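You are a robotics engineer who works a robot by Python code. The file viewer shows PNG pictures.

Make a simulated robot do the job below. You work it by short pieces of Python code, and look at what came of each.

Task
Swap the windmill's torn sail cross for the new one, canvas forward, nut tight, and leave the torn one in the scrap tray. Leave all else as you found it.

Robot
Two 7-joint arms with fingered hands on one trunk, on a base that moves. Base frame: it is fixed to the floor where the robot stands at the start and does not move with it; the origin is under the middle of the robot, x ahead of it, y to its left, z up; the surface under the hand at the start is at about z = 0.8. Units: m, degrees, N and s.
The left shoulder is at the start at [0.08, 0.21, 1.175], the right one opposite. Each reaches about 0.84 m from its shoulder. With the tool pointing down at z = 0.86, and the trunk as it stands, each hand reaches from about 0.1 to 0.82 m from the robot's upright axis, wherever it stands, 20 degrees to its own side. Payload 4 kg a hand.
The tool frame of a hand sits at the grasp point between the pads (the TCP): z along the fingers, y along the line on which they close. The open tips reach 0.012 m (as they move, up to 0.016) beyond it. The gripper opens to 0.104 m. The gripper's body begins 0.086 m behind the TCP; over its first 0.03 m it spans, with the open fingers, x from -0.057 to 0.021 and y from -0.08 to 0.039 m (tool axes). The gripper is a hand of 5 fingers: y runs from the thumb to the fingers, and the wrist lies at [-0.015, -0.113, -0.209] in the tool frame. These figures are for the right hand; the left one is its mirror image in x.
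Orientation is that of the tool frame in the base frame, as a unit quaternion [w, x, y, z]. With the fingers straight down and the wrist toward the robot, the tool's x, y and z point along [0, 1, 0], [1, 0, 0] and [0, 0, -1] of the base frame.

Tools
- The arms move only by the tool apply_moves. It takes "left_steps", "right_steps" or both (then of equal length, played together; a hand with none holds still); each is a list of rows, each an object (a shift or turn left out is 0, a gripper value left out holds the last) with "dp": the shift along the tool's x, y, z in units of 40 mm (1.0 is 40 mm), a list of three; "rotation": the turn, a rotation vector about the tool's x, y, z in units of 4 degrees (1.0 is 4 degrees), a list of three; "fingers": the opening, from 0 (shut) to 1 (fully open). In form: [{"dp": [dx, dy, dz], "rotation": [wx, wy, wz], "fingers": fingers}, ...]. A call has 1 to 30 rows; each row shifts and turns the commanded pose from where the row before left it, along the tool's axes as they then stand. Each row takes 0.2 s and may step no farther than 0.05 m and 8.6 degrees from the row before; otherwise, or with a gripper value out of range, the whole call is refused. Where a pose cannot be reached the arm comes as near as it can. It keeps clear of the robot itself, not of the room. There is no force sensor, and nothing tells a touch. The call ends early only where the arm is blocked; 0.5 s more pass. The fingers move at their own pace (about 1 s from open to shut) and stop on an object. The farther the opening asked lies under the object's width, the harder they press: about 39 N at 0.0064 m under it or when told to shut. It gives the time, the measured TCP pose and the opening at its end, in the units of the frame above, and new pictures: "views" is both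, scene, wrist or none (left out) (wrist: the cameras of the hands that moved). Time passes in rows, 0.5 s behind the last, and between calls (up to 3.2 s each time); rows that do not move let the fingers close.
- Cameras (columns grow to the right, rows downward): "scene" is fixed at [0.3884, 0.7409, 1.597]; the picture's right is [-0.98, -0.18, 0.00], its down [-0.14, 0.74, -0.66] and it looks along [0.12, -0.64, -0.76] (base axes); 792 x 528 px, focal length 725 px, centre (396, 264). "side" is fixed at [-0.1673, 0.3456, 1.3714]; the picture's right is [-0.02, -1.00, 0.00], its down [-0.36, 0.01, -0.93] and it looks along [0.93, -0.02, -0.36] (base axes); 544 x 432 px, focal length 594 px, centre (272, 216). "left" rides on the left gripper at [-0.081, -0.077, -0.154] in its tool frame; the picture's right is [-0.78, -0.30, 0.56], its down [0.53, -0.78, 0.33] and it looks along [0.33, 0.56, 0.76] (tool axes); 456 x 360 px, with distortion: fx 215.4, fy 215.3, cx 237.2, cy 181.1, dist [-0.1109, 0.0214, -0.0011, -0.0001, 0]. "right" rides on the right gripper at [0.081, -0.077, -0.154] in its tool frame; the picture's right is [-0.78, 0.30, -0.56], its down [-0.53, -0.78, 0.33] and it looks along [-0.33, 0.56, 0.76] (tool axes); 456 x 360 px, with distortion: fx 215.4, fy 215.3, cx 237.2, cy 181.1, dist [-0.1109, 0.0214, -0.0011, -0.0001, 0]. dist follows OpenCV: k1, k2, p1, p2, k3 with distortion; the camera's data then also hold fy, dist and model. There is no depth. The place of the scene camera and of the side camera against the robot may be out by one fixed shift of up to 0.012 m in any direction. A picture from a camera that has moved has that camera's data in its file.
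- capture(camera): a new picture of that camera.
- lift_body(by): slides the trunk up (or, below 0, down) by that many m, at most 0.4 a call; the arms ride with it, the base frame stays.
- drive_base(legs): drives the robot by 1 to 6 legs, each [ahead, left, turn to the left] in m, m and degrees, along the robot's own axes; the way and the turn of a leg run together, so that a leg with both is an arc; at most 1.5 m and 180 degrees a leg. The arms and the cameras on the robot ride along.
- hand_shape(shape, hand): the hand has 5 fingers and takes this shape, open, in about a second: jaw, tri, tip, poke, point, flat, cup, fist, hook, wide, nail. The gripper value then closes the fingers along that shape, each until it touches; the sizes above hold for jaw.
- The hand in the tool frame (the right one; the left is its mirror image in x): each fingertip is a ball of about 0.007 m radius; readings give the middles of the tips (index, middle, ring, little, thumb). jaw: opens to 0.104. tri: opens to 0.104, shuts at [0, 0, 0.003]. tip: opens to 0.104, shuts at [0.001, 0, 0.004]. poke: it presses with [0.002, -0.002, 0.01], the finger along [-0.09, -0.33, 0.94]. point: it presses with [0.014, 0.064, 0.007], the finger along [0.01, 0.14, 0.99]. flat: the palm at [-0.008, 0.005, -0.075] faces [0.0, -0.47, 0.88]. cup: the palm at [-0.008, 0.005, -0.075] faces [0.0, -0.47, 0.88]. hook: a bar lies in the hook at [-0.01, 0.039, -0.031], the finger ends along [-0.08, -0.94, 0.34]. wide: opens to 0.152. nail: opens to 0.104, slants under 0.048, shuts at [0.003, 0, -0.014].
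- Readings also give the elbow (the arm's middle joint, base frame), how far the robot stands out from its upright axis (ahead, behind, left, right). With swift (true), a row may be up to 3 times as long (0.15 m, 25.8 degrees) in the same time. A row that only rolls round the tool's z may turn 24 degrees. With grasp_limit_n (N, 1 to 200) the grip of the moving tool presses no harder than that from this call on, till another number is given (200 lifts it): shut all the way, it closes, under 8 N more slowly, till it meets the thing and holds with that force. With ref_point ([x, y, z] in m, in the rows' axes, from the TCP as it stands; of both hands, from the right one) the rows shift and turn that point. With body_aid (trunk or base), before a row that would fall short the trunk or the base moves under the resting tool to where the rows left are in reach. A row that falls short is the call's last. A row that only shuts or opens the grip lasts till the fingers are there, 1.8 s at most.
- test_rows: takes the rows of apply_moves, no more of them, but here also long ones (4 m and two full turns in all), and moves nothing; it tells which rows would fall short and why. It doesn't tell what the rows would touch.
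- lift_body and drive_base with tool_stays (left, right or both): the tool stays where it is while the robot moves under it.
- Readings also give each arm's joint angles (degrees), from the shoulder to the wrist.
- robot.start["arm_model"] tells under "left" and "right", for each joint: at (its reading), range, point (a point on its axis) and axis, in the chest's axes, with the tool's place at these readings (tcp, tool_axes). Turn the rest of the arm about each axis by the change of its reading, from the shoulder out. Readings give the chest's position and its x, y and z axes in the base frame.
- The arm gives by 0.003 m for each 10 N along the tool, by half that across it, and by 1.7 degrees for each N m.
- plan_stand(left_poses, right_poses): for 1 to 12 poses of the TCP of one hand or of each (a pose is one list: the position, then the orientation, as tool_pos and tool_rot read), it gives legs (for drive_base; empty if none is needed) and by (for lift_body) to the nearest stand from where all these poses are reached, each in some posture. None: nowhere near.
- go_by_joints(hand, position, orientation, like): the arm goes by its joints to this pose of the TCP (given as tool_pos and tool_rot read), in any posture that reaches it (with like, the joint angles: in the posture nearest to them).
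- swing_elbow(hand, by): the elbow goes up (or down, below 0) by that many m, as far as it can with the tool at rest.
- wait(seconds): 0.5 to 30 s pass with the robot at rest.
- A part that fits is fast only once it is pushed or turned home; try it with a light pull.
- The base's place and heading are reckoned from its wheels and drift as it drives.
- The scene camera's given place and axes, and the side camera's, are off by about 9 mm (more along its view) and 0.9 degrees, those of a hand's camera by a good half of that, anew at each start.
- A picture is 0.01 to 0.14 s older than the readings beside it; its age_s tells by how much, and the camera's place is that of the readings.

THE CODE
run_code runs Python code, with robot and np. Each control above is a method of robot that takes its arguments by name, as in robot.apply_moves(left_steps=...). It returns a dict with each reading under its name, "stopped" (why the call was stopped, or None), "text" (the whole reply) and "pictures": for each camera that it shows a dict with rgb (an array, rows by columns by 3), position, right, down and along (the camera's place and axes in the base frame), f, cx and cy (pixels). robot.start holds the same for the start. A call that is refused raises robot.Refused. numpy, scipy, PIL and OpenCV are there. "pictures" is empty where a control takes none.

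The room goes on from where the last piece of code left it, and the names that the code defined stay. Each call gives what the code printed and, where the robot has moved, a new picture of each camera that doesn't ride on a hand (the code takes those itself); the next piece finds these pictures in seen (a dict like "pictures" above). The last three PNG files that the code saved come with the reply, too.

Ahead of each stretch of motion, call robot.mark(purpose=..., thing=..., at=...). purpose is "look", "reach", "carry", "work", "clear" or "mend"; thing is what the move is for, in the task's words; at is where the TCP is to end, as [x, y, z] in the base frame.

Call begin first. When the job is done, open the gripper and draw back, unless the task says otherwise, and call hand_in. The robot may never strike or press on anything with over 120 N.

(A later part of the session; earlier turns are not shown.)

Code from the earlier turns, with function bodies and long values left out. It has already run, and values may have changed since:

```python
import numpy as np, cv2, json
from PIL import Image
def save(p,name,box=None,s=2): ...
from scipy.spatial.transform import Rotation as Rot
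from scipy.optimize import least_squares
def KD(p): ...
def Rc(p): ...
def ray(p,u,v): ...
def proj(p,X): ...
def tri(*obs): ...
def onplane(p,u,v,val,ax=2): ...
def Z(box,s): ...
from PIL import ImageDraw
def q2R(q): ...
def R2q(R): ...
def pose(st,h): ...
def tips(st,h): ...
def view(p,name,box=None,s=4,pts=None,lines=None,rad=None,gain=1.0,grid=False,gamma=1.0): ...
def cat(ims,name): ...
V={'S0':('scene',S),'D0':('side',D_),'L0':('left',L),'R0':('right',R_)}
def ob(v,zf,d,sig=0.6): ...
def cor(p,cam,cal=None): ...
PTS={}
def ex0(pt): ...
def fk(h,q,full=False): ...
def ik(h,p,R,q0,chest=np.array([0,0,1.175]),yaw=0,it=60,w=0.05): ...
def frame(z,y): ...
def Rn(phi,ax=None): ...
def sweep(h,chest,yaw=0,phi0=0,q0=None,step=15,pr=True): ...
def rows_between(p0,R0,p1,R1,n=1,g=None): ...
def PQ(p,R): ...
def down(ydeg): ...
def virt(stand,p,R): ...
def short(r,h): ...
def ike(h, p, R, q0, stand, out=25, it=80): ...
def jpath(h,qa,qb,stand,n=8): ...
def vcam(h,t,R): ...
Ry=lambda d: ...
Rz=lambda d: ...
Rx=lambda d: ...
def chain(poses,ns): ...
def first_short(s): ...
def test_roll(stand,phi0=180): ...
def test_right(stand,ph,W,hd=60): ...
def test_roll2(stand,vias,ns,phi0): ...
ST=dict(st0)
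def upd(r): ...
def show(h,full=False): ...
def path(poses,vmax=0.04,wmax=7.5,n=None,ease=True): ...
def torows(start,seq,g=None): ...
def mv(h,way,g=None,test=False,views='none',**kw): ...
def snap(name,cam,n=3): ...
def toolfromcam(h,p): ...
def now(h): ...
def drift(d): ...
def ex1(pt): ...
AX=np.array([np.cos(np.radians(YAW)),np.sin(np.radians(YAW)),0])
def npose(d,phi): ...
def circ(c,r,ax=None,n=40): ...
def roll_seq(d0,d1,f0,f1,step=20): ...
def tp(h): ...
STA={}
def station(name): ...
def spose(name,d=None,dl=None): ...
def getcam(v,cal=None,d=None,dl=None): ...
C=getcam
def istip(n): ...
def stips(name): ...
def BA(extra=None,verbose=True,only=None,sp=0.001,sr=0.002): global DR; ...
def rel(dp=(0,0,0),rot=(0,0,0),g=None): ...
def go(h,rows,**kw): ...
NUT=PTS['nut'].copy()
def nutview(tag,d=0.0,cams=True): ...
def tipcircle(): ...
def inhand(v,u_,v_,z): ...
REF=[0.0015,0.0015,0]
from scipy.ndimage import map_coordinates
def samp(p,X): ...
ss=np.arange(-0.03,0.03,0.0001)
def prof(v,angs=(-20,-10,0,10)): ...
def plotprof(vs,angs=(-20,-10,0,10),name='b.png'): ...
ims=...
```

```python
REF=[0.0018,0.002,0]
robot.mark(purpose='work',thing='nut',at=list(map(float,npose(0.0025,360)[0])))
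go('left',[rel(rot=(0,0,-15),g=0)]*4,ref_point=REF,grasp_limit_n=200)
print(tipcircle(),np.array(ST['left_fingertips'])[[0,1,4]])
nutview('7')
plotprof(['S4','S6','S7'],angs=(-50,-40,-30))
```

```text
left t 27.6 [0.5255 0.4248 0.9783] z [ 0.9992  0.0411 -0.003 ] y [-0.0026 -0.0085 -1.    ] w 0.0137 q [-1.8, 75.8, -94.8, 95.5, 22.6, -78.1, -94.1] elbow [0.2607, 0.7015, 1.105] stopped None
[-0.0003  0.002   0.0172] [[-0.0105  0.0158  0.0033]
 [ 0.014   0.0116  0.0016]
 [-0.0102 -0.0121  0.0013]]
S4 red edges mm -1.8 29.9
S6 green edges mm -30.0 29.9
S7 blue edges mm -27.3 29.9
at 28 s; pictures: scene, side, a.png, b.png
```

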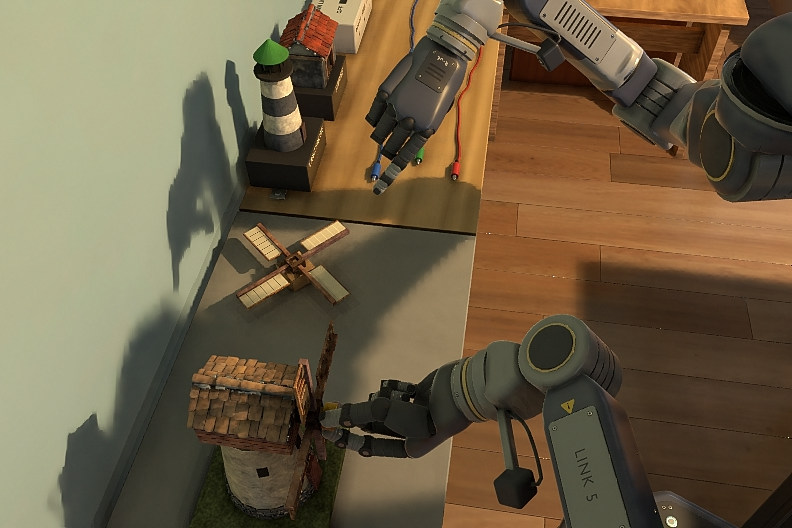

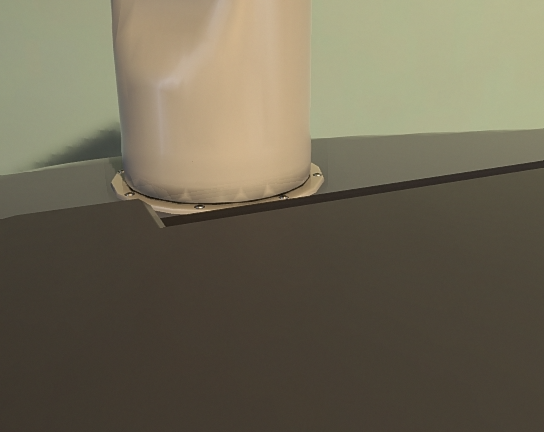

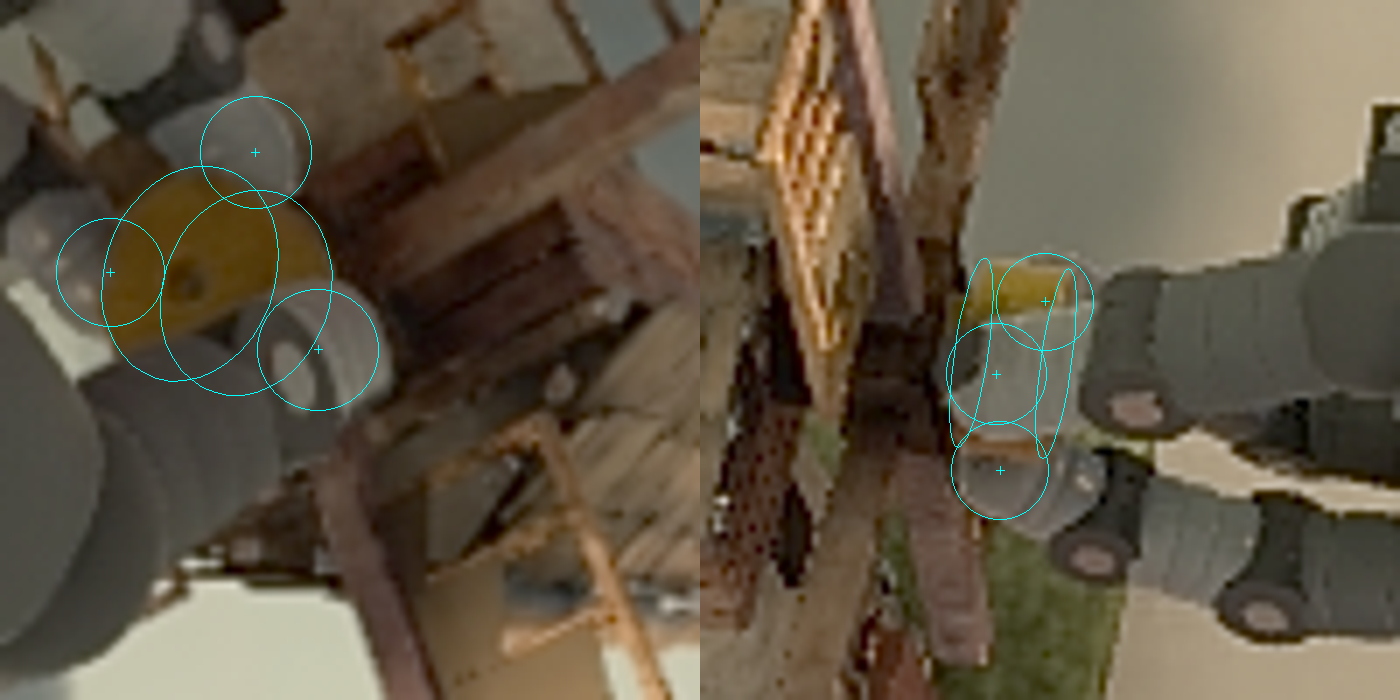

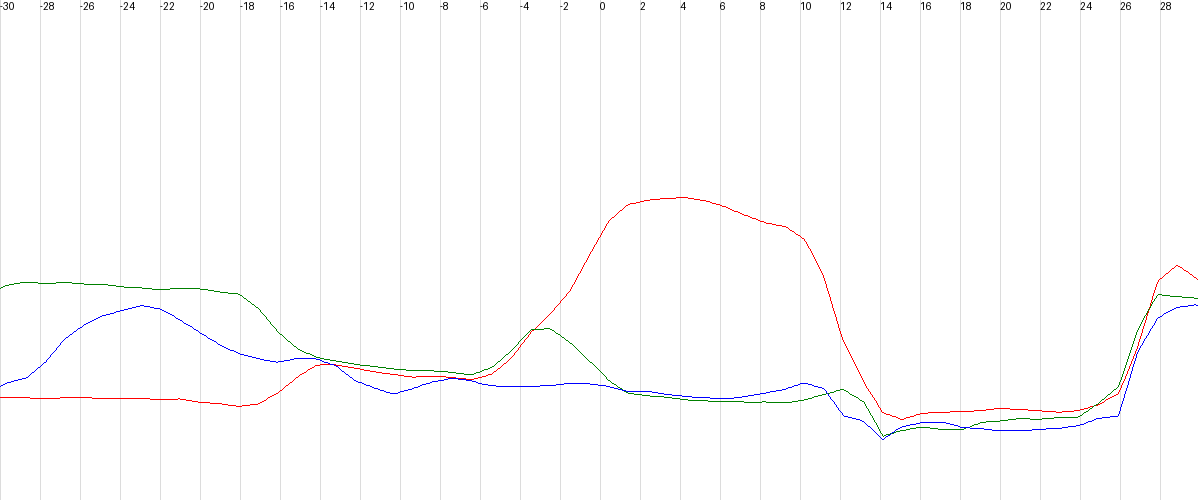

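```python
REF=[0.001,0.002,0]
robot.mark(purpose='work',thing='nut',at=list(map(float,npose(0.002,250)[0])))
rows=[rel(g=0)]+[rel((0,0,-0.0001),rot=(0,0,-110/6),g=0)]*6
print(short(robot.test_rows(left_steps=rows),'left'))
go('left',rows,ref_point=REF,grasp_limit_n=10)
print(tipcircle(),np.array(ST['left_fingertips'])[[0,1,4]])
nutview('8')
plotprof(['S4','S6','S8'],angs=(-10,0,10))
```

```text
None
left t 29.4 [0.5236 0.4273 0.9736] z [ 0.9994  0.0354 -0.0051] y [ 0.0349 -0.9374  0.3466] w 0.0185 q [30.1, 26.9, -83.0, 91.3, 16.8, 7.9, -63.2] elbow [0.0599, 0.6985, 0.9077] stopped None
[0.002  0.0022 0.0183] [[-0.009   0.0168  0.0044]
 [ 0.0091  0.019   0.0041]
 [ 0.0007 -0.0161  0.0031]]
S4 red edges mm -1.7 29.9
S6 green edges mm -30.0 29.9
S8 blue edges mm -30.0 29.9
at 29 s; pictures: scene, side, a.png, b.png
```

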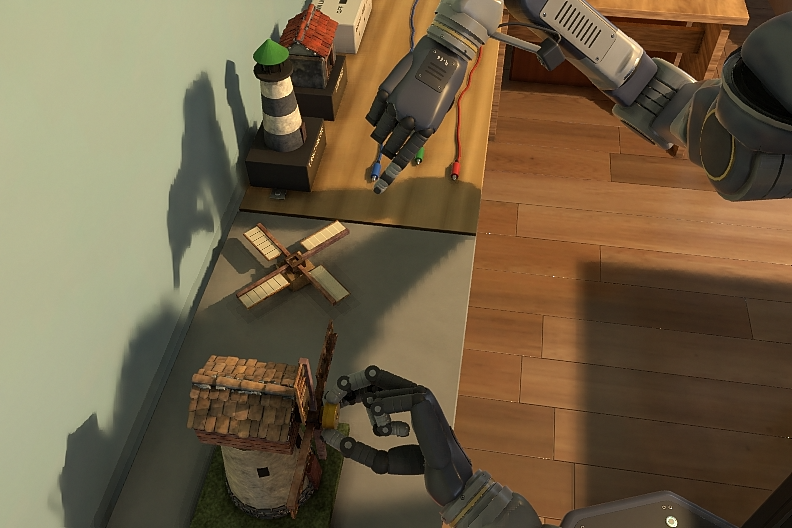

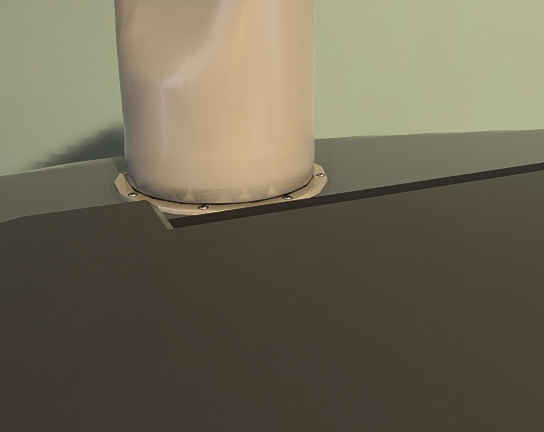

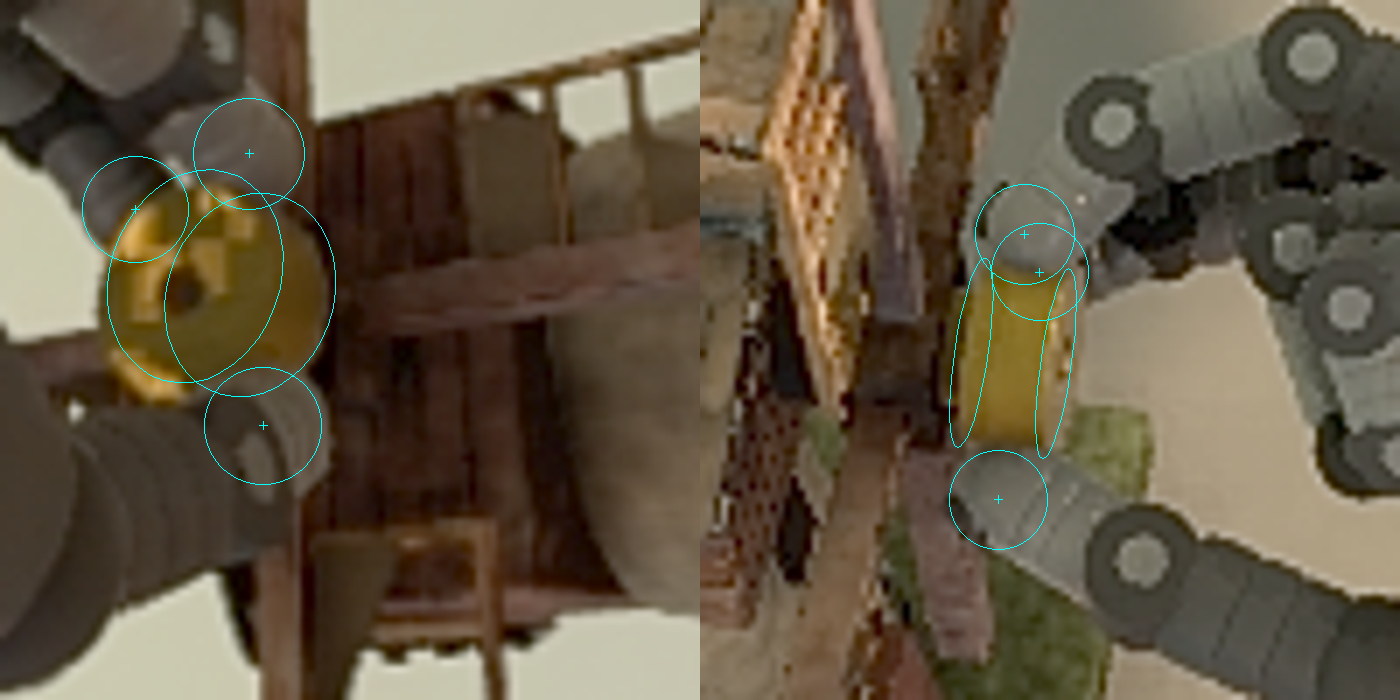

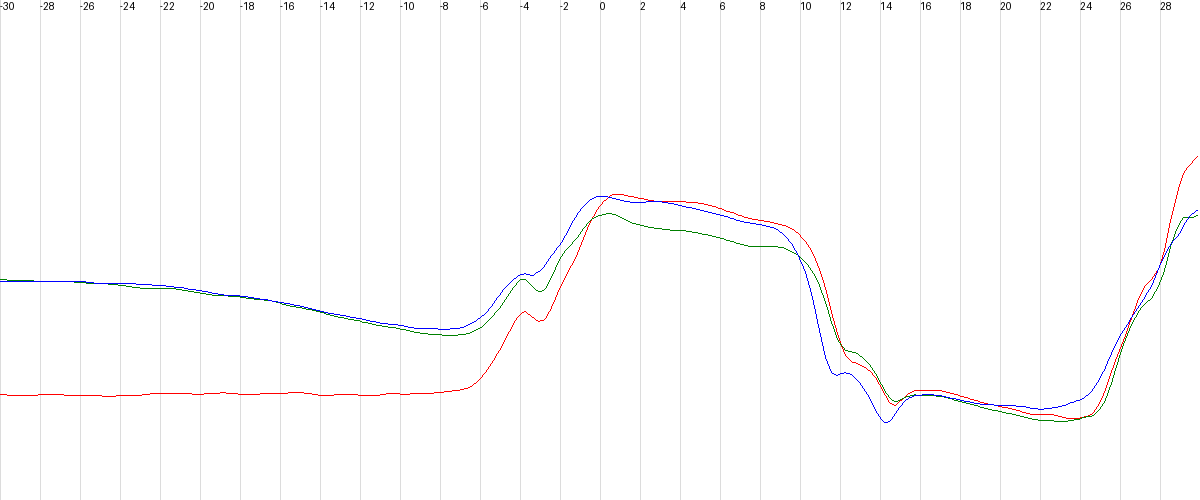

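```python
REF=[0.0015,0.002,0]
rows=[rel((0,0,-0.00006),rot=(0,0,-20),g=0)]*12
print(short(robot.test_rows(left_steps=rows),'left'))
rows=rows[:8]
robot.mark(purpose='work',thing='nut',at=list(map(float,npose(0.0015,90)[0])))
if short(robot.test_rows(left_steps=rows),'left') is None:
    go('left',rows,ref_point=REF,grasp_limit_n=10)
    print(tipcircle(),np.array(ST['left_fingertips'])[[0,1,4]])
    nutview('9')
    plotprof(['S4','S8','S9'],angs=(0,10,20))
```

```text
None
left t 31.5 [0.5235 0.4239 0.9747] z [0.9991 0.0422 0.0041] y [-0.0422  0.9991 -0.0011] w 0.02 q [-41.6, 32.4, -35.0, 68.5, 107.8, 90.9, -5.2] elbow [0.138, 0.5385, 0.9128] stopped None
[ 0.0018 -0.0003  0.0181] [[-0.0085  0.0146  0.0042]
 [ 0.0092  0.0162  0.0029]
 [-0.0016 -0.0181  0.0035]]
S4 red edges mm -2.0 29.9
S8 green edges mm -30.0 29.9
S9 blue edges mm -3.2 29.9
at 31 s; pictures: scene, side, a.png, b.png
```

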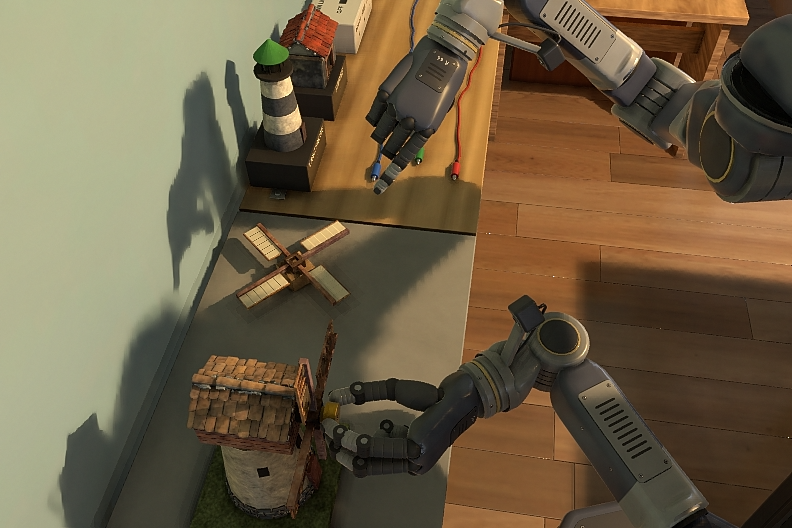

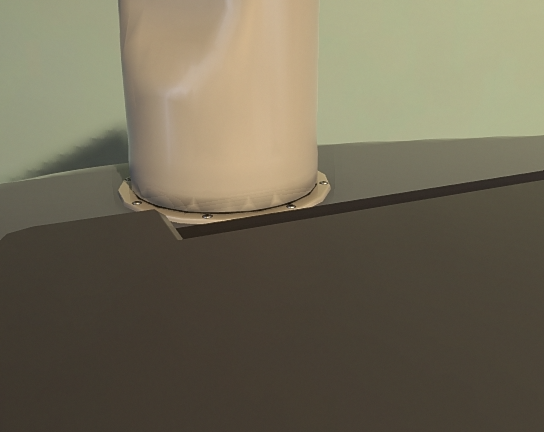

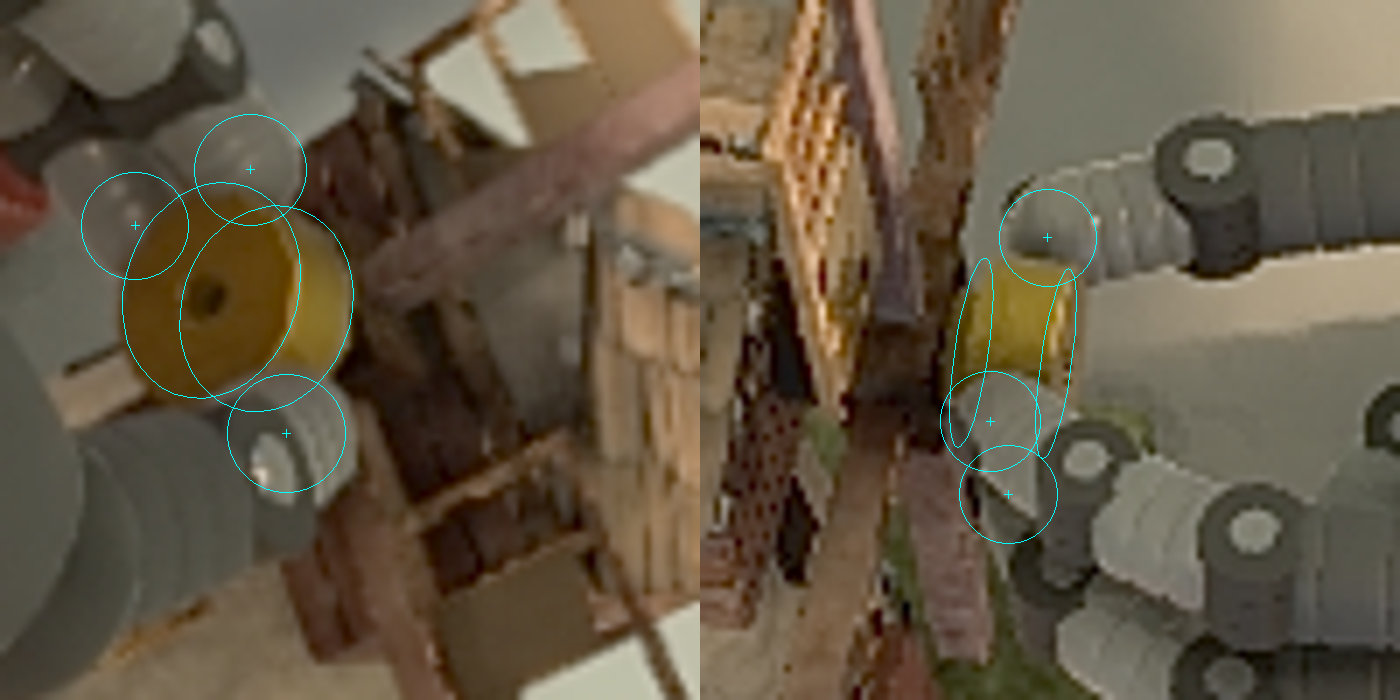

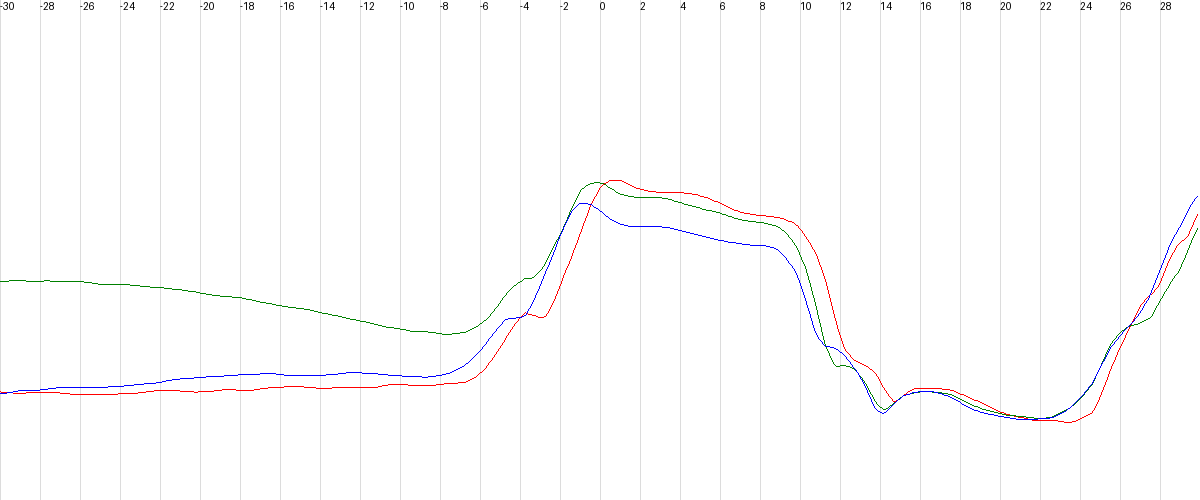

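```python
def nutshift(v,angs=(0,10,20),ref='S4'):
    # position of the nut's rear edge along the shaft, in mm outward
    def edge(v):
        P_=prof(v,angs);y=P_[:,0]-P_[:,2];
        g=np.gradient(np.convolve(y,np.ones(7)/7,'same'));m=(ss>-0.012)&(ss<0.0125)
        i=np.where(m)[0][np.argmin(g[m])];w=np.clip(-g[i-8:i+9],0,None)**2
        return (ss[i-8:i+9]*w).sum()/w.sum()
    return round((edge(ref)-edge(v))*1000,2)
print(nutshift('S8'),nutshift('S9'))
REF=[0.0015,0.001,0]
rows=[rel((0,0,-0.0004),rot=(0,0,-18),g=0)]*4
robot.mark(purpose='work',thing='nut',at=list(map(float,npose(0.0,18)[0])))
go('left',rows,ref_point=REF,grasp_limit_n=10);PHI=18
print(tipcircle(),np.array(ST['left_fingertips'])[[0,1,4]])
nutview('10')
plotprof(['S4','S9','S10'],angs=(-40,-30));print(nutshift('S10',(-40,-30)))
print(short(robot.test_rows(left_steps=[rel(rot=(0,0,24))]*18),'left'))
```

```text
0.74 1.22
left t 32.9 [0.5216 0.4247 0.976 ] z [ 0.9992  0.0411 -0.0012] y [-0.0137  0.3047 -0.9523] w 0.0188 q [-45.2, 31.0, -14.1, 91.3, 146.3, 83.6, 22.7] elbow [0.122, 0.5286, 0.9081] stopped None
[ 0.0012 -0.001   0.0181] [[-0.0084  0.0143  0.0041]
 [ 0.0078  0.0158  0.0033]
 [ 0.0007 -0.0191  0.0034]]
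S4 red edges mm -1.9 29.9
S9 green edges mm 26.8 29.9
S10 blue edges mm -30.0 29.6
1.76
None
at 33 s; pictures: scene, side, a.png, b.png
```

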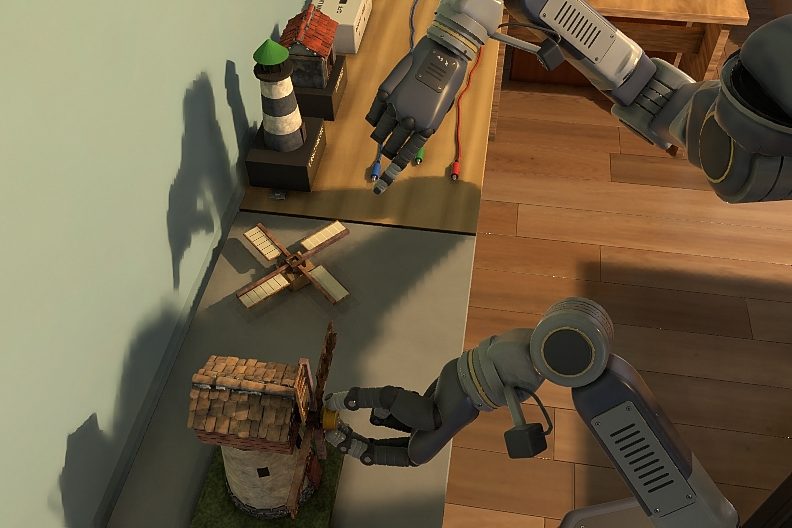

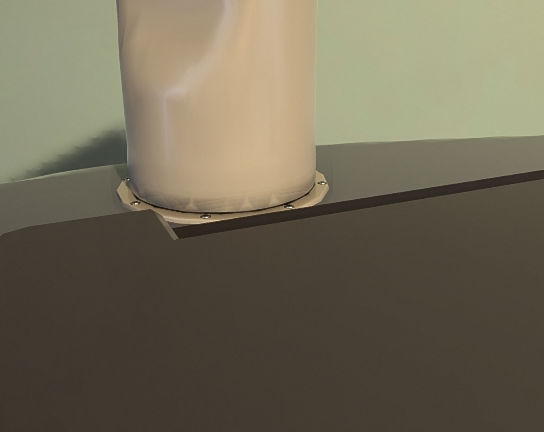

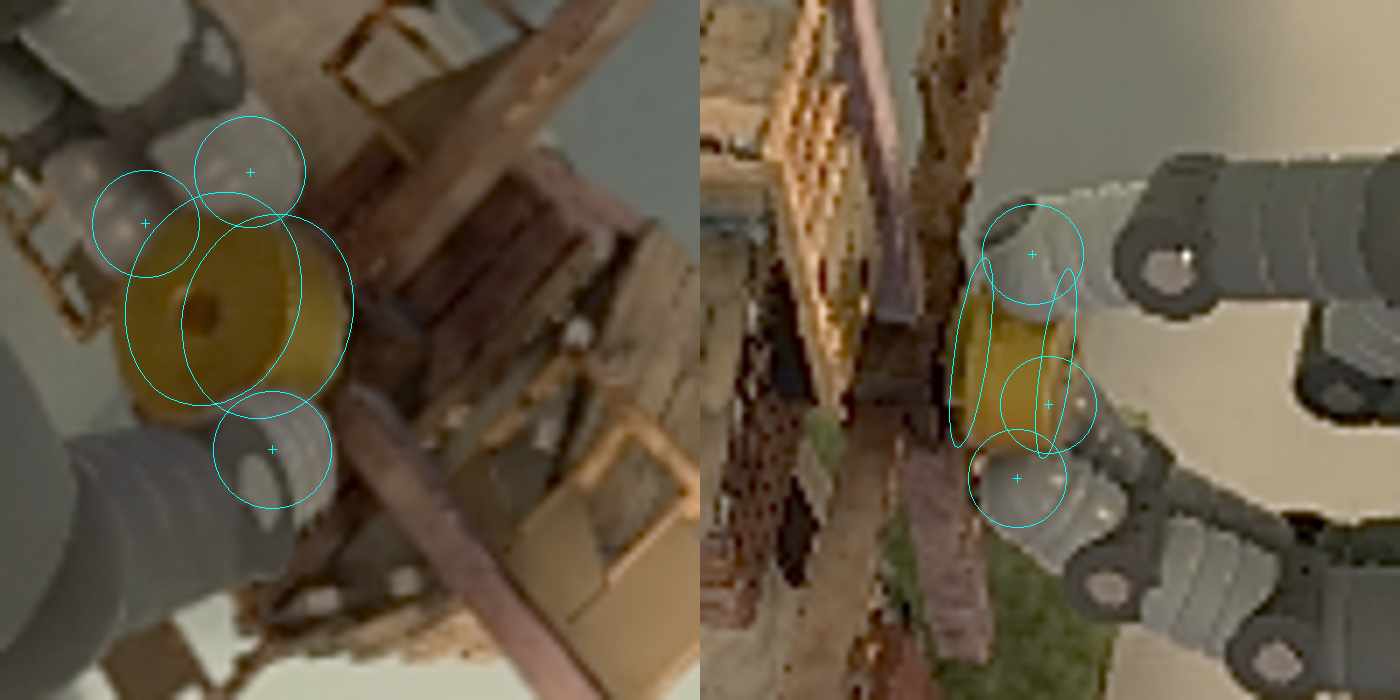

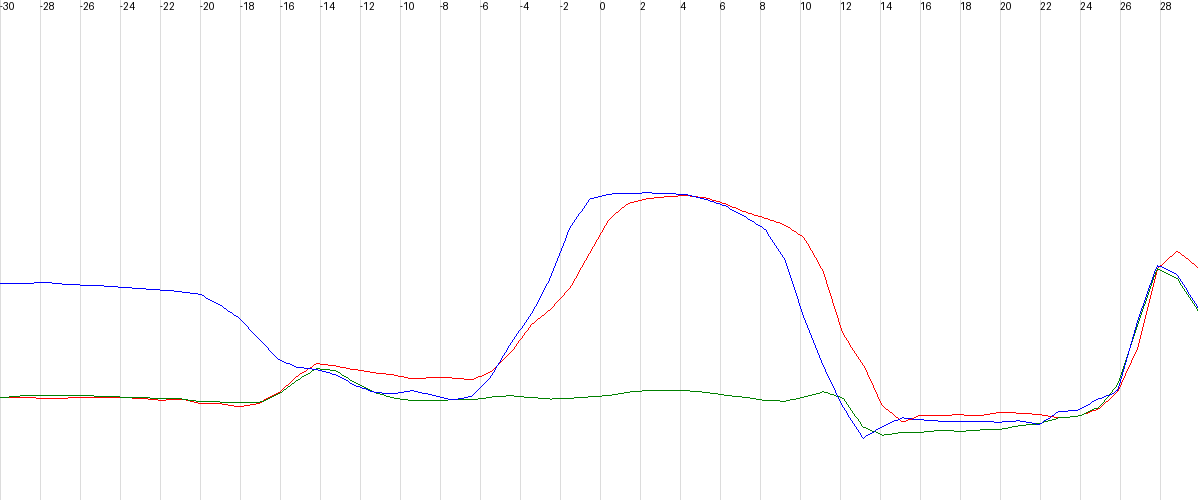

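```python
robot.mark(purpose='work',thing='nut',at=list(map(float,npose(-0.002,18)[0])))
go('left',[rel((0,0,-0.002),g=0)],grasp_limit_n=10)
print(tipcircle(),np.array(ST['left_fingertips'])[[0,1,4]])
nutview('11')
plotprof(['S4','S10','S11'],angs=(-40,-30));print(nutshift('S11',(-40,-30)))
def shift(a,b,box):
    A=cv2.cvtColor(V[a][1]['rgb'],cv2.COLOR_RGB2GRAY).astype(np.float32);B=cv2.cvtColor(V[b][1]['rgb'],cv2.COLOR_RGB2GRAY).astype(np.float32)
    hp=lambda I:cv2.GaussianBlur(np.log(I+10),(0,0),0.8)-cv2.GaussianBlur(np.log(I+10),(0,0),4)
    A=hp(A);B=hp(B);x0,y0,x1,y1=box
    M=np.array([[1,0,x0],[0,1,y0]],np.float32)
    cc,M=cv2.findTransformECC(A[y0:y1,x0:x1].copy(),B,M,cv2.MOTION_TRANSLATION,(3,100,1e-5),None,1)
    return (M[:,2]-[x0,y0]).round(2),round(cc,2)
ROOF=(200,360,290,440)
print('roof',shift('S3','S11',ROOF),'hand',shift('S10','S11',(335,388,375,412)))
```

```text
left t 33.5 [0.5206 0.4255 0.9754] z [0.9992 0.0405 0.0007] y [-0.0117  0.3046 -0.9524] w 0.0184 q [-45.3, 30.8, -14.1, 91.6, 146.2, 83.8, 22.7] elbow [0.1228, 0.53, 0.9026] stopped None
[ 0.0012 -0.001   0.0181] [[-0.0084  0.0143  0.0041]
 [ 0.0078  0.0158  0.0033]
 [ 0.0007 -0.0191  0.0034]]
S4 red edges mm -1.9 29.9
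S10 green edges mm -30.0 29.6
S11 blue edges mm -30.0 29.6
1.76
roof (array([ 0.32, -0.15]), 0.96) hand (array([0.65, 0.5 ]), 0.98)
at 34 s; pictures: scene, side, a.png, b.png
```

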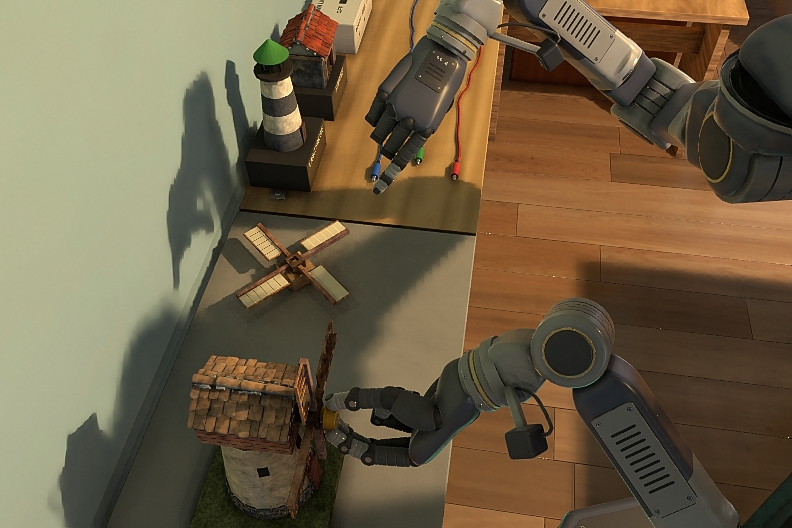

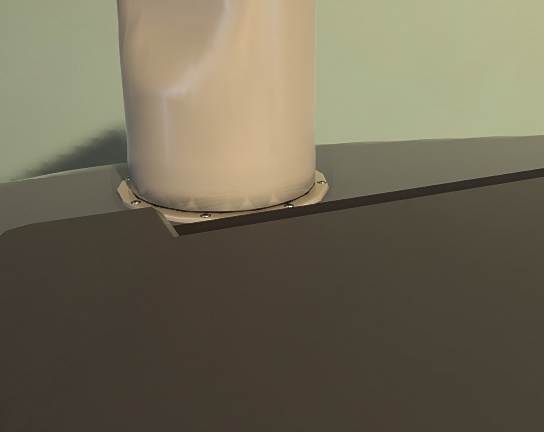

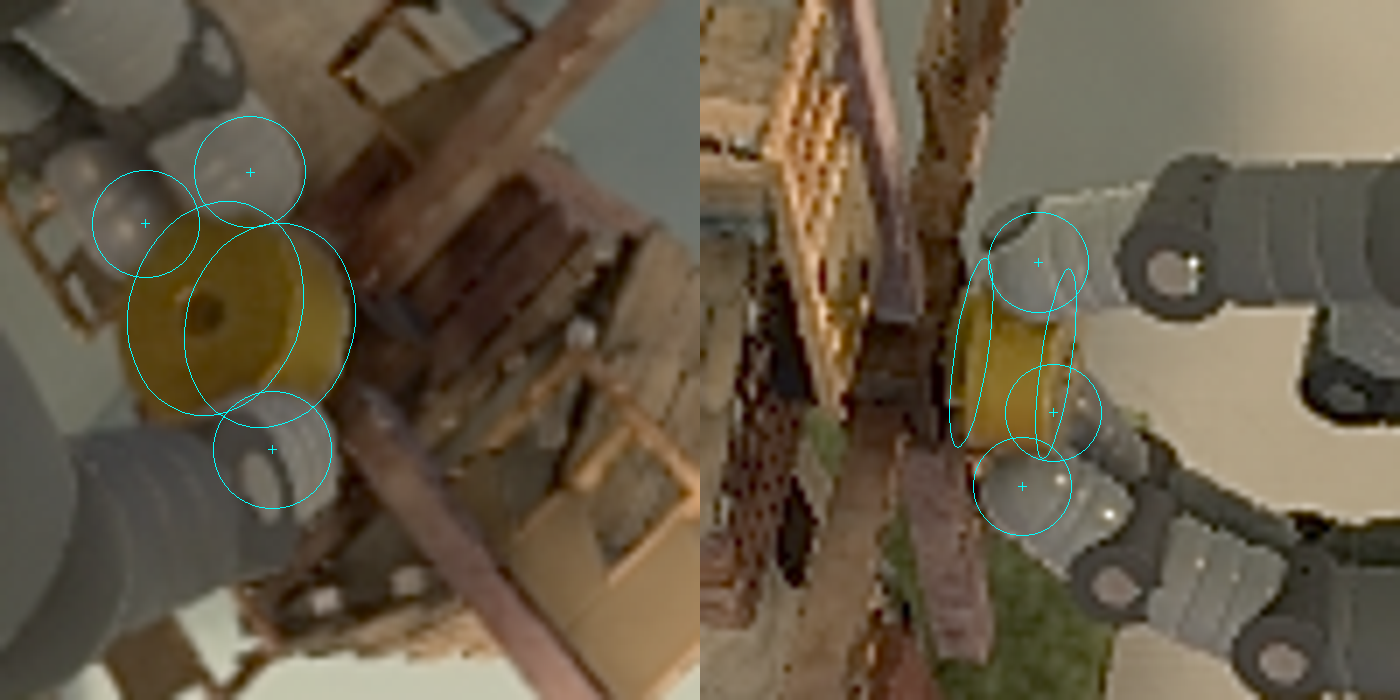

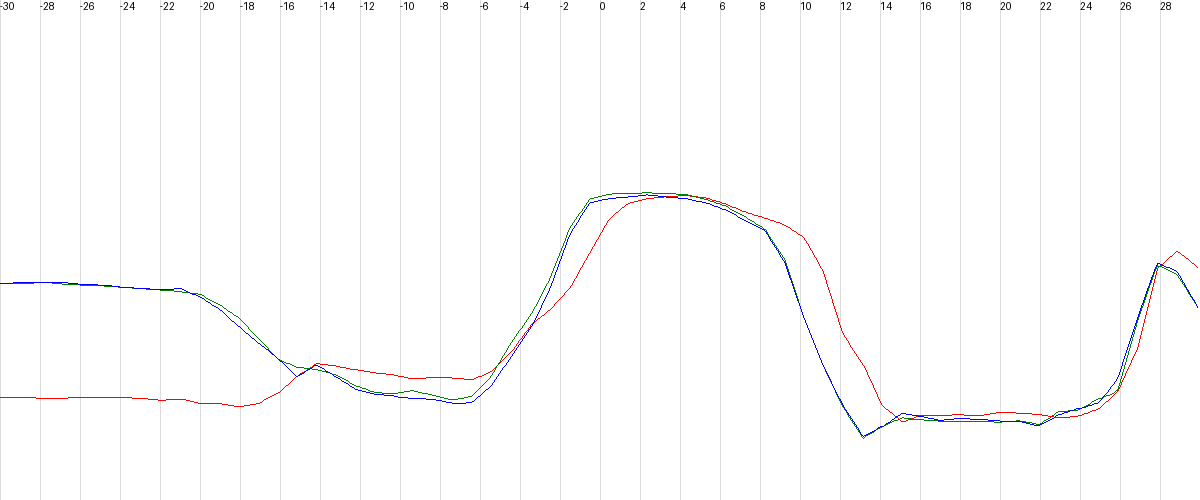

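```python
def tipc(T):
    T=np.array(T)[[0,1,4],:2];return least_squares(lambda x:np.linalg.norm(T-x[:2],axis=1)-x[2],[0,0,0.02]).x
def axis_pt(v):
    h,t,R,T=STA[v];c=tipc(T);X=t+R@np.array([c[0],c[1],0]);d=(X-NUT)@AX;return (X-NUT-d*AX)*1000,round(d*1000,1)
for k in['5','6','7','8','9','10','11']: print(k,axis_pt('L'+k))
REF=[0.0012,-0.0005,0]
rows=[rel(g=0.40)]+[rel((0,0,0.003/18),rot=(0,0,23)) for _ in range(18)]
print(short(robot.test_rows(left_steps=rows),'left'))
robot.mark(purpose='reach',thing='nut',at=list(map(float,npose(0.001,432)[0])))
go('left',rows,ref_point=REF);PHI=432
nutview('12',0.0015);print(nutshift('S12'),'roof',shift('S3','S12',ROOF))
t,R=spose('L12');print(R.T@(NUT-0.0015*AX-t))
```

```text
5 (array([ 0.0203, -0.5274, -2.1353]), np.float64(2.8))
6 (array([-0.0102,  0.2664, -0.2962]), np.float64(1.9))
7 (array([-0.0197,  0.5126,  0.9701]), np.float64(3.6))
8 (array([-0.055 ,  1.4309,  0.81  ]), np.float64(1.8))
9 (array([ 0.0357, -0.9294, -2.4209]), np.float64(1.5))
10 (array([ 0.0428, -1.1137,  1.2207]), np.float64(-0.4))
11 (array([ 0.011 , -0.2869,  0.6234]), np.float64(-1.3))
None
left t 38.8 [0.5202 0.4246 0.9773] z [ 0.9993  0.0377 -0.0014] y [-0.0363  0.951  -0.307 ] w 0.0421 q [-28.4, 84.1, -120.2, 74.2, 27.4, -108.2, -127.9] elbow [0.2956, 0.567, 1.154] stopped None
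1.35 roof (array([ 0.31, -0.18]), 0.96)
[0.0019 0.0004 0.0002]
at 39 s; pictures: scene, side, a.png
```

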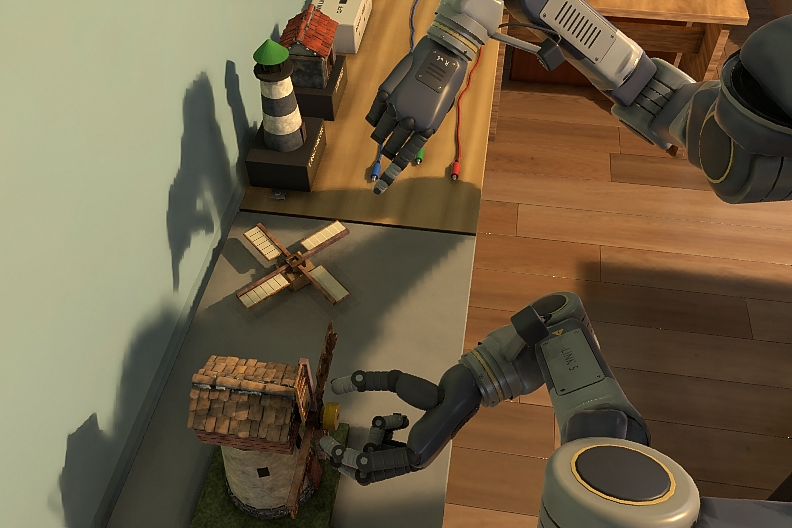

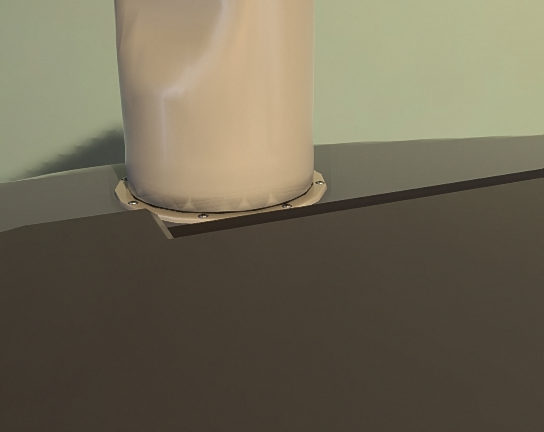

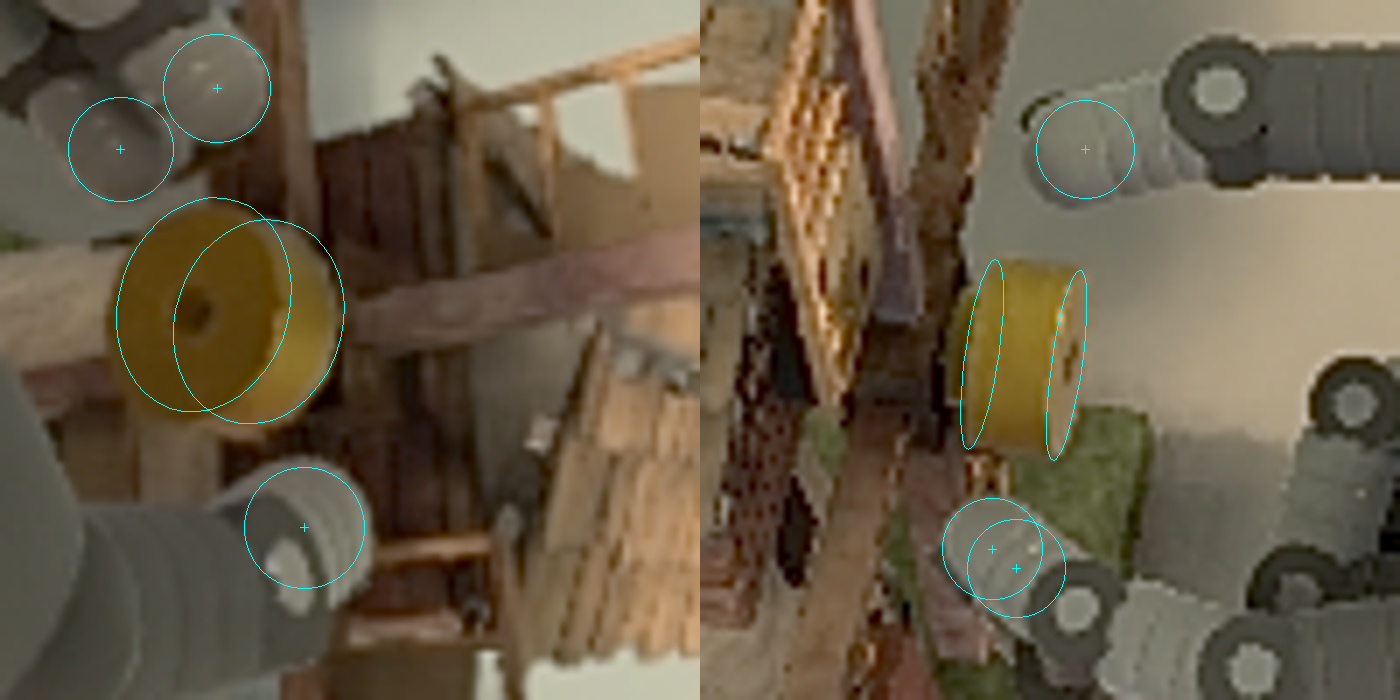

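```python
print([inhand('L12',*Z((200,180),7)(193,315),z) for z in(0,-0.001,-0.002)])
CEN=np.array([0.0008,0.001,0])
def stroke(deg,ax_total,limit=10,first=(0,0,0),pull=0.0,n=None):
    go('left',[rel(first,g=0.0),rel(g=0.0)],grasp_limit_n=limit)
    c=tipcircle();print('tipcircle',c)
    n=n or int(np.ceil(abs(deg)/21));corr=np.array([c[0],c[1],0])-CEN
    rows=[];a=0
    for i in range(n):
        d=Rz(-a)@corr*(0.5 if i<2 else 0)+[0,0,ax_total/n-(pull/3 if i>=n-3 else 0)]
        rows.append(rel(d,rot=(0,0,deg/n),g=0));a+=deg/n
    s=short(robot.test_rows(left_steps=rows),'left')
    if s: print(s);return
    go('left',rows,ref_point=list(CEN),grasp_limit_n=limit)
    print('tipcircle',tipcircle(),np.array(ST['left_fingertips'])[[0,1,4]].ravel())
robot.mark(purpose='work',thing='nut',at=list(map(float,npose(-0.003,18)[0])))
stroke(-414,-0.0012,first=(0.0,-0.0015,0.001),pull=0.003);PHI=18
nutview('13',0.0027)
plotprof(['S4','S11','S13'],angs=(-40,-30));print(nutshift('S13',(-40,-30)),'roof',shift('S3','S13',ROOF))
```

```text
[array([ 0.0033, -0.0006,  0.    ]), array([ 0.0027, -0.0011, -0.001 ]), array([ 0.0022, -0.0016, -0.002 ])]
left t 39.6 [0.5225 0.4235 0.9768] z [ 0.9993  0.0383 -0.0036] y [-0.0376  0.9495 -0.3116] w 0.0254 q [-28.6, 84.0, -120.1, 73.8, 27.5, -107.9, -128.0] elbow [0.2954, 0.5627, 1.1517] stopped None
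tipcircle [-0.0017 -0.0005  0.0208]
left t 44.2 [0.5209 0.4243 0.9793] z [ 0.9991  0.0411 -0.0056] y [-0.0173  0.2902 -0.9568] w 0.0198 q [-46.1, 31.4, -13.1, 91.9, 146.6, 84.3, 22.5] elbow [0.1248, 0.528, 0.907] stopped None
tipcircle [0.0024 0.0024 0.0183] [-0.0089  0.0168  0.0046  0.0087  0.0196  0.0045  0.0002 -0.0157  0.0026]
S4 red edges mm -1.9 29.9
S11 green edges mm -30.0 29.6
S13 blue edges mm -30.0 29.3
2.9 roof (array([ 0.34, -0.19]), 0.96)
at 44 s; pictures: scene, side, a.png, b.png
```

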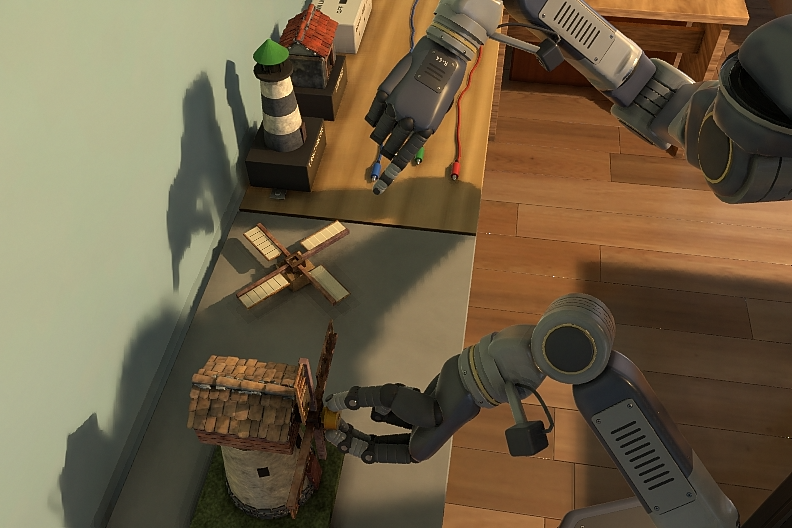

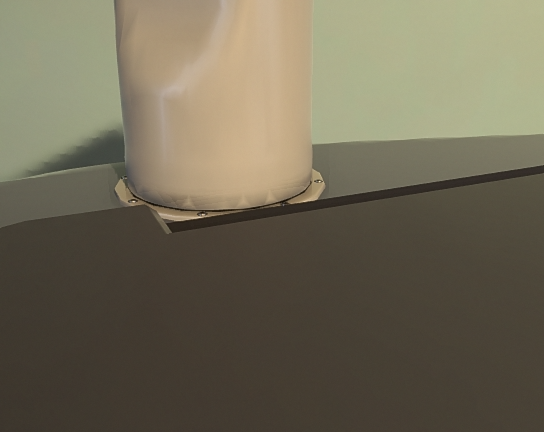

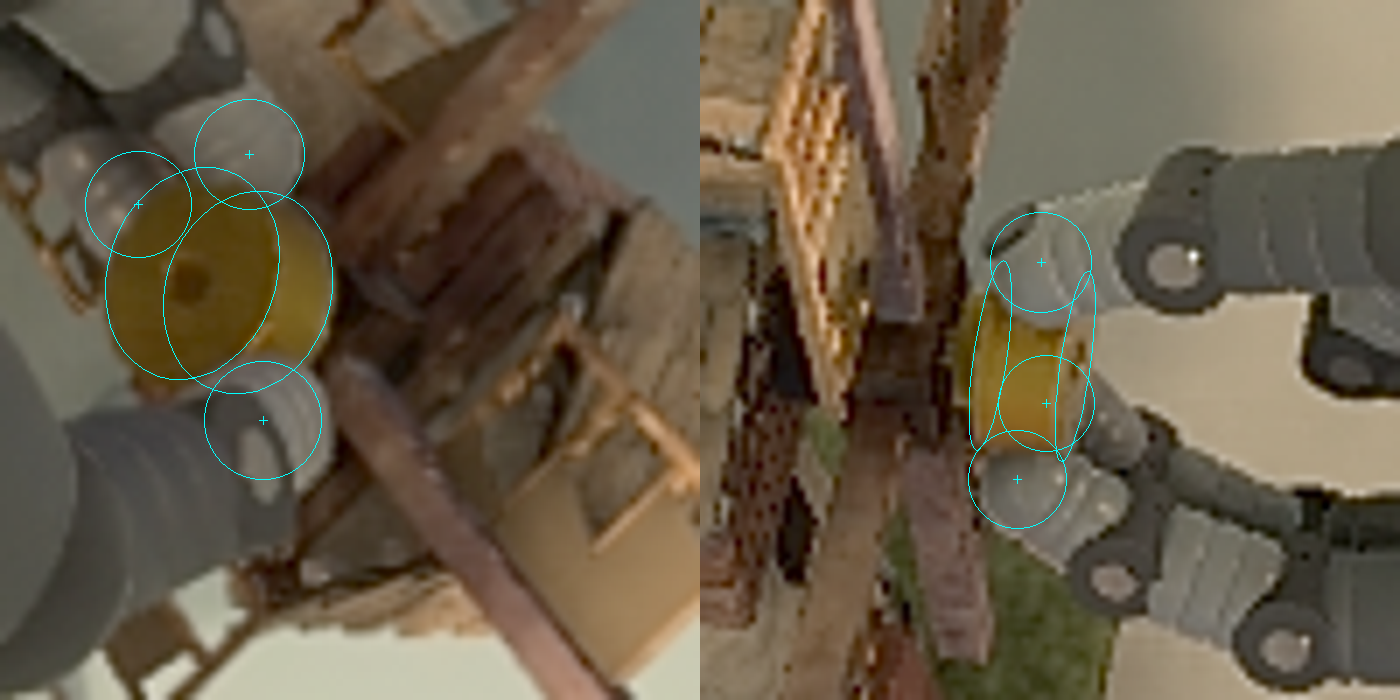

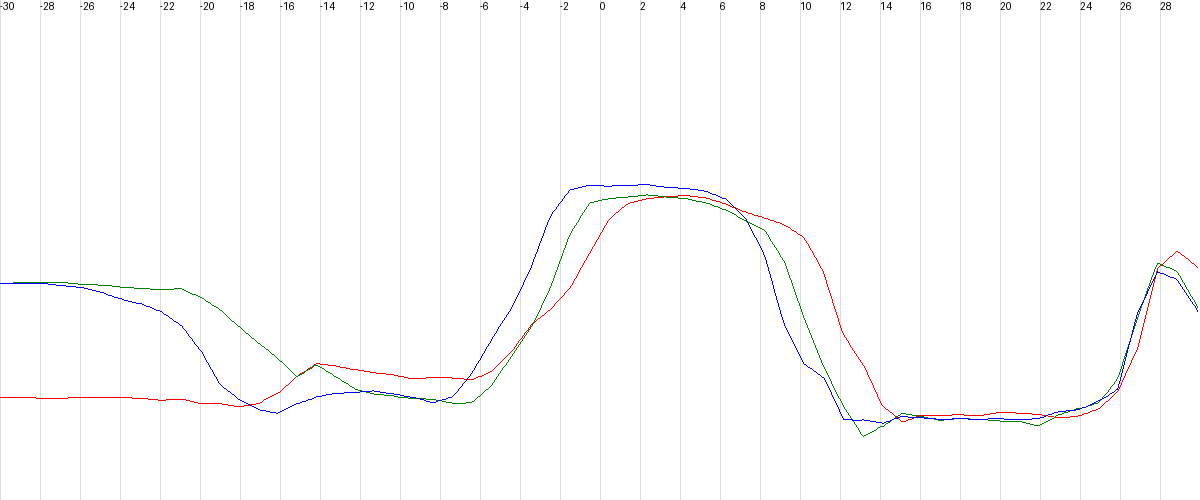

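```python
def back(deg,ax_total,opening=0.38,n=None,close_limit=10):
    c=tipcircle();corr=(np.array([c[0],c[1],0])-CEN)*0.8
    n=n or int(np.ceil(abs(deg)/23.5));rows=[rel(g=opening)];a=0
    for i in range(n):
        d=Rz(-a)@corr*(0.5 if i<2 else 0)+[0,0,ax_total/3 if i<3 else 0]
        rows.append(rel(d,rot=(0,0,deg/n)));a+=deg/n
    rows+=[rel(g=0.33),rel(g=0.0),rel(g=0.0)]
    s=short(robot.test_rows(left_steps=rows),'left')
    if s: print(s);raise SystemExit
    go('left',rows,ref_point=list(CEN),grasp_limit_n=close_limit)
def turn(deg,ax_total,limit=10,pull=0.0,n=None,recenter=True):
    c=tipcircle();print('  tipcircle',c)
    n=n or int(np.ceil(abs(deg)/21));corr=(np.array([c[0],c[1],0])-CEN)*(0.7 if (c[2]<0.0195 and recenter) else 0)
    rows=[];a=0
    for i in range(n):
        d=Rz(-a)@corr*(0.5 if i<2 else 0)+[0,0,ax_total/n-(pull/3 if i>=n-3 else 0)]
        rows.append(rel(d,rot=(0,0,deg/n),g=0));a+=deg/n
    s=short(robot.test_rows(left_steps=rows),'left')
    if s: print(s);raise SystemExit
    go('left',rows,ref_point=list(CEN),grasp_limit_n=limit)
    print('  tipcircle',tipcircle(),np.array(ST['left_fingertips'])[[0,1,4]].ravel())
OUT=2.9;K=13;TURNED=432+414
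def cycle():
    global OUT,K,TURNED
    robot.mark(purpose='reach',thing='nut',at=list(map(float,npose(0.002-OUT/1000,432)[0])))
    back(414,0.003)
    robot.mark(purpose='work',thing='nut',at=list(map(float,npose(-0.002-OUT/1000,18)[0])))
    turn(-414,-0.00115,pull=0.003);K+=1;TURNED+=414
    nutview(str(K),OUT/1000+0.00115);o=nutshift('S%d'%K,(-40,-30));d=o-OUT;OUT=o
    print('OUT',o,'step',round(d,2),'turned',TURNED,'roof',shift('S3','S%d'%K,ROOF))
    plotprof(['S4','S%d'%(K-1),'S%d'%K],angs=(-40,-30))
    return d
d=cycle()
```

```text
left t 51.1 [0.5227 0.4236 0.9778] z [ 0.9992  0.0387 -0.0039] y [-0.038   0.9498 -0.3107] w 0.0209 q [-29.1, 84.4, -120.6, 73.7, 28.4, -107.9, -127.5] elbow [0.2934, 0.5598, 1.1558] stopped None
  tipcircle [0.003  0.0017 0.0188]
left t 55.5 [0.5199 0.4239 0.9779] z [ 0.9991  0.0422 -0.0041] y [-0.0167  0.3009 -0.9535] w 0.0207 q [-46.1, 31.3, -13.5, 91.6, 146.1, 84.4, 22.6] elbow [0.1224, 0.5278, 0.9043] stopped None
  tipcircle [0.0037 0.0003 0.0178] [-0.0086  0.0132  0.0035  0.0087  0.0174  0.0028 -0.0011 -0.0169  0.0022]
OUT 4.78 step 1.88 turned 1260 roof (array([ 0.84, -0.54]), 0.93)
S4 red edges mm -1.9 29.9
S13 green edges mm -30.0 29.3
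S14 blue edges mm -30.0 28.2
at 55 s; pictures: scene, side, a.png, b.png
```

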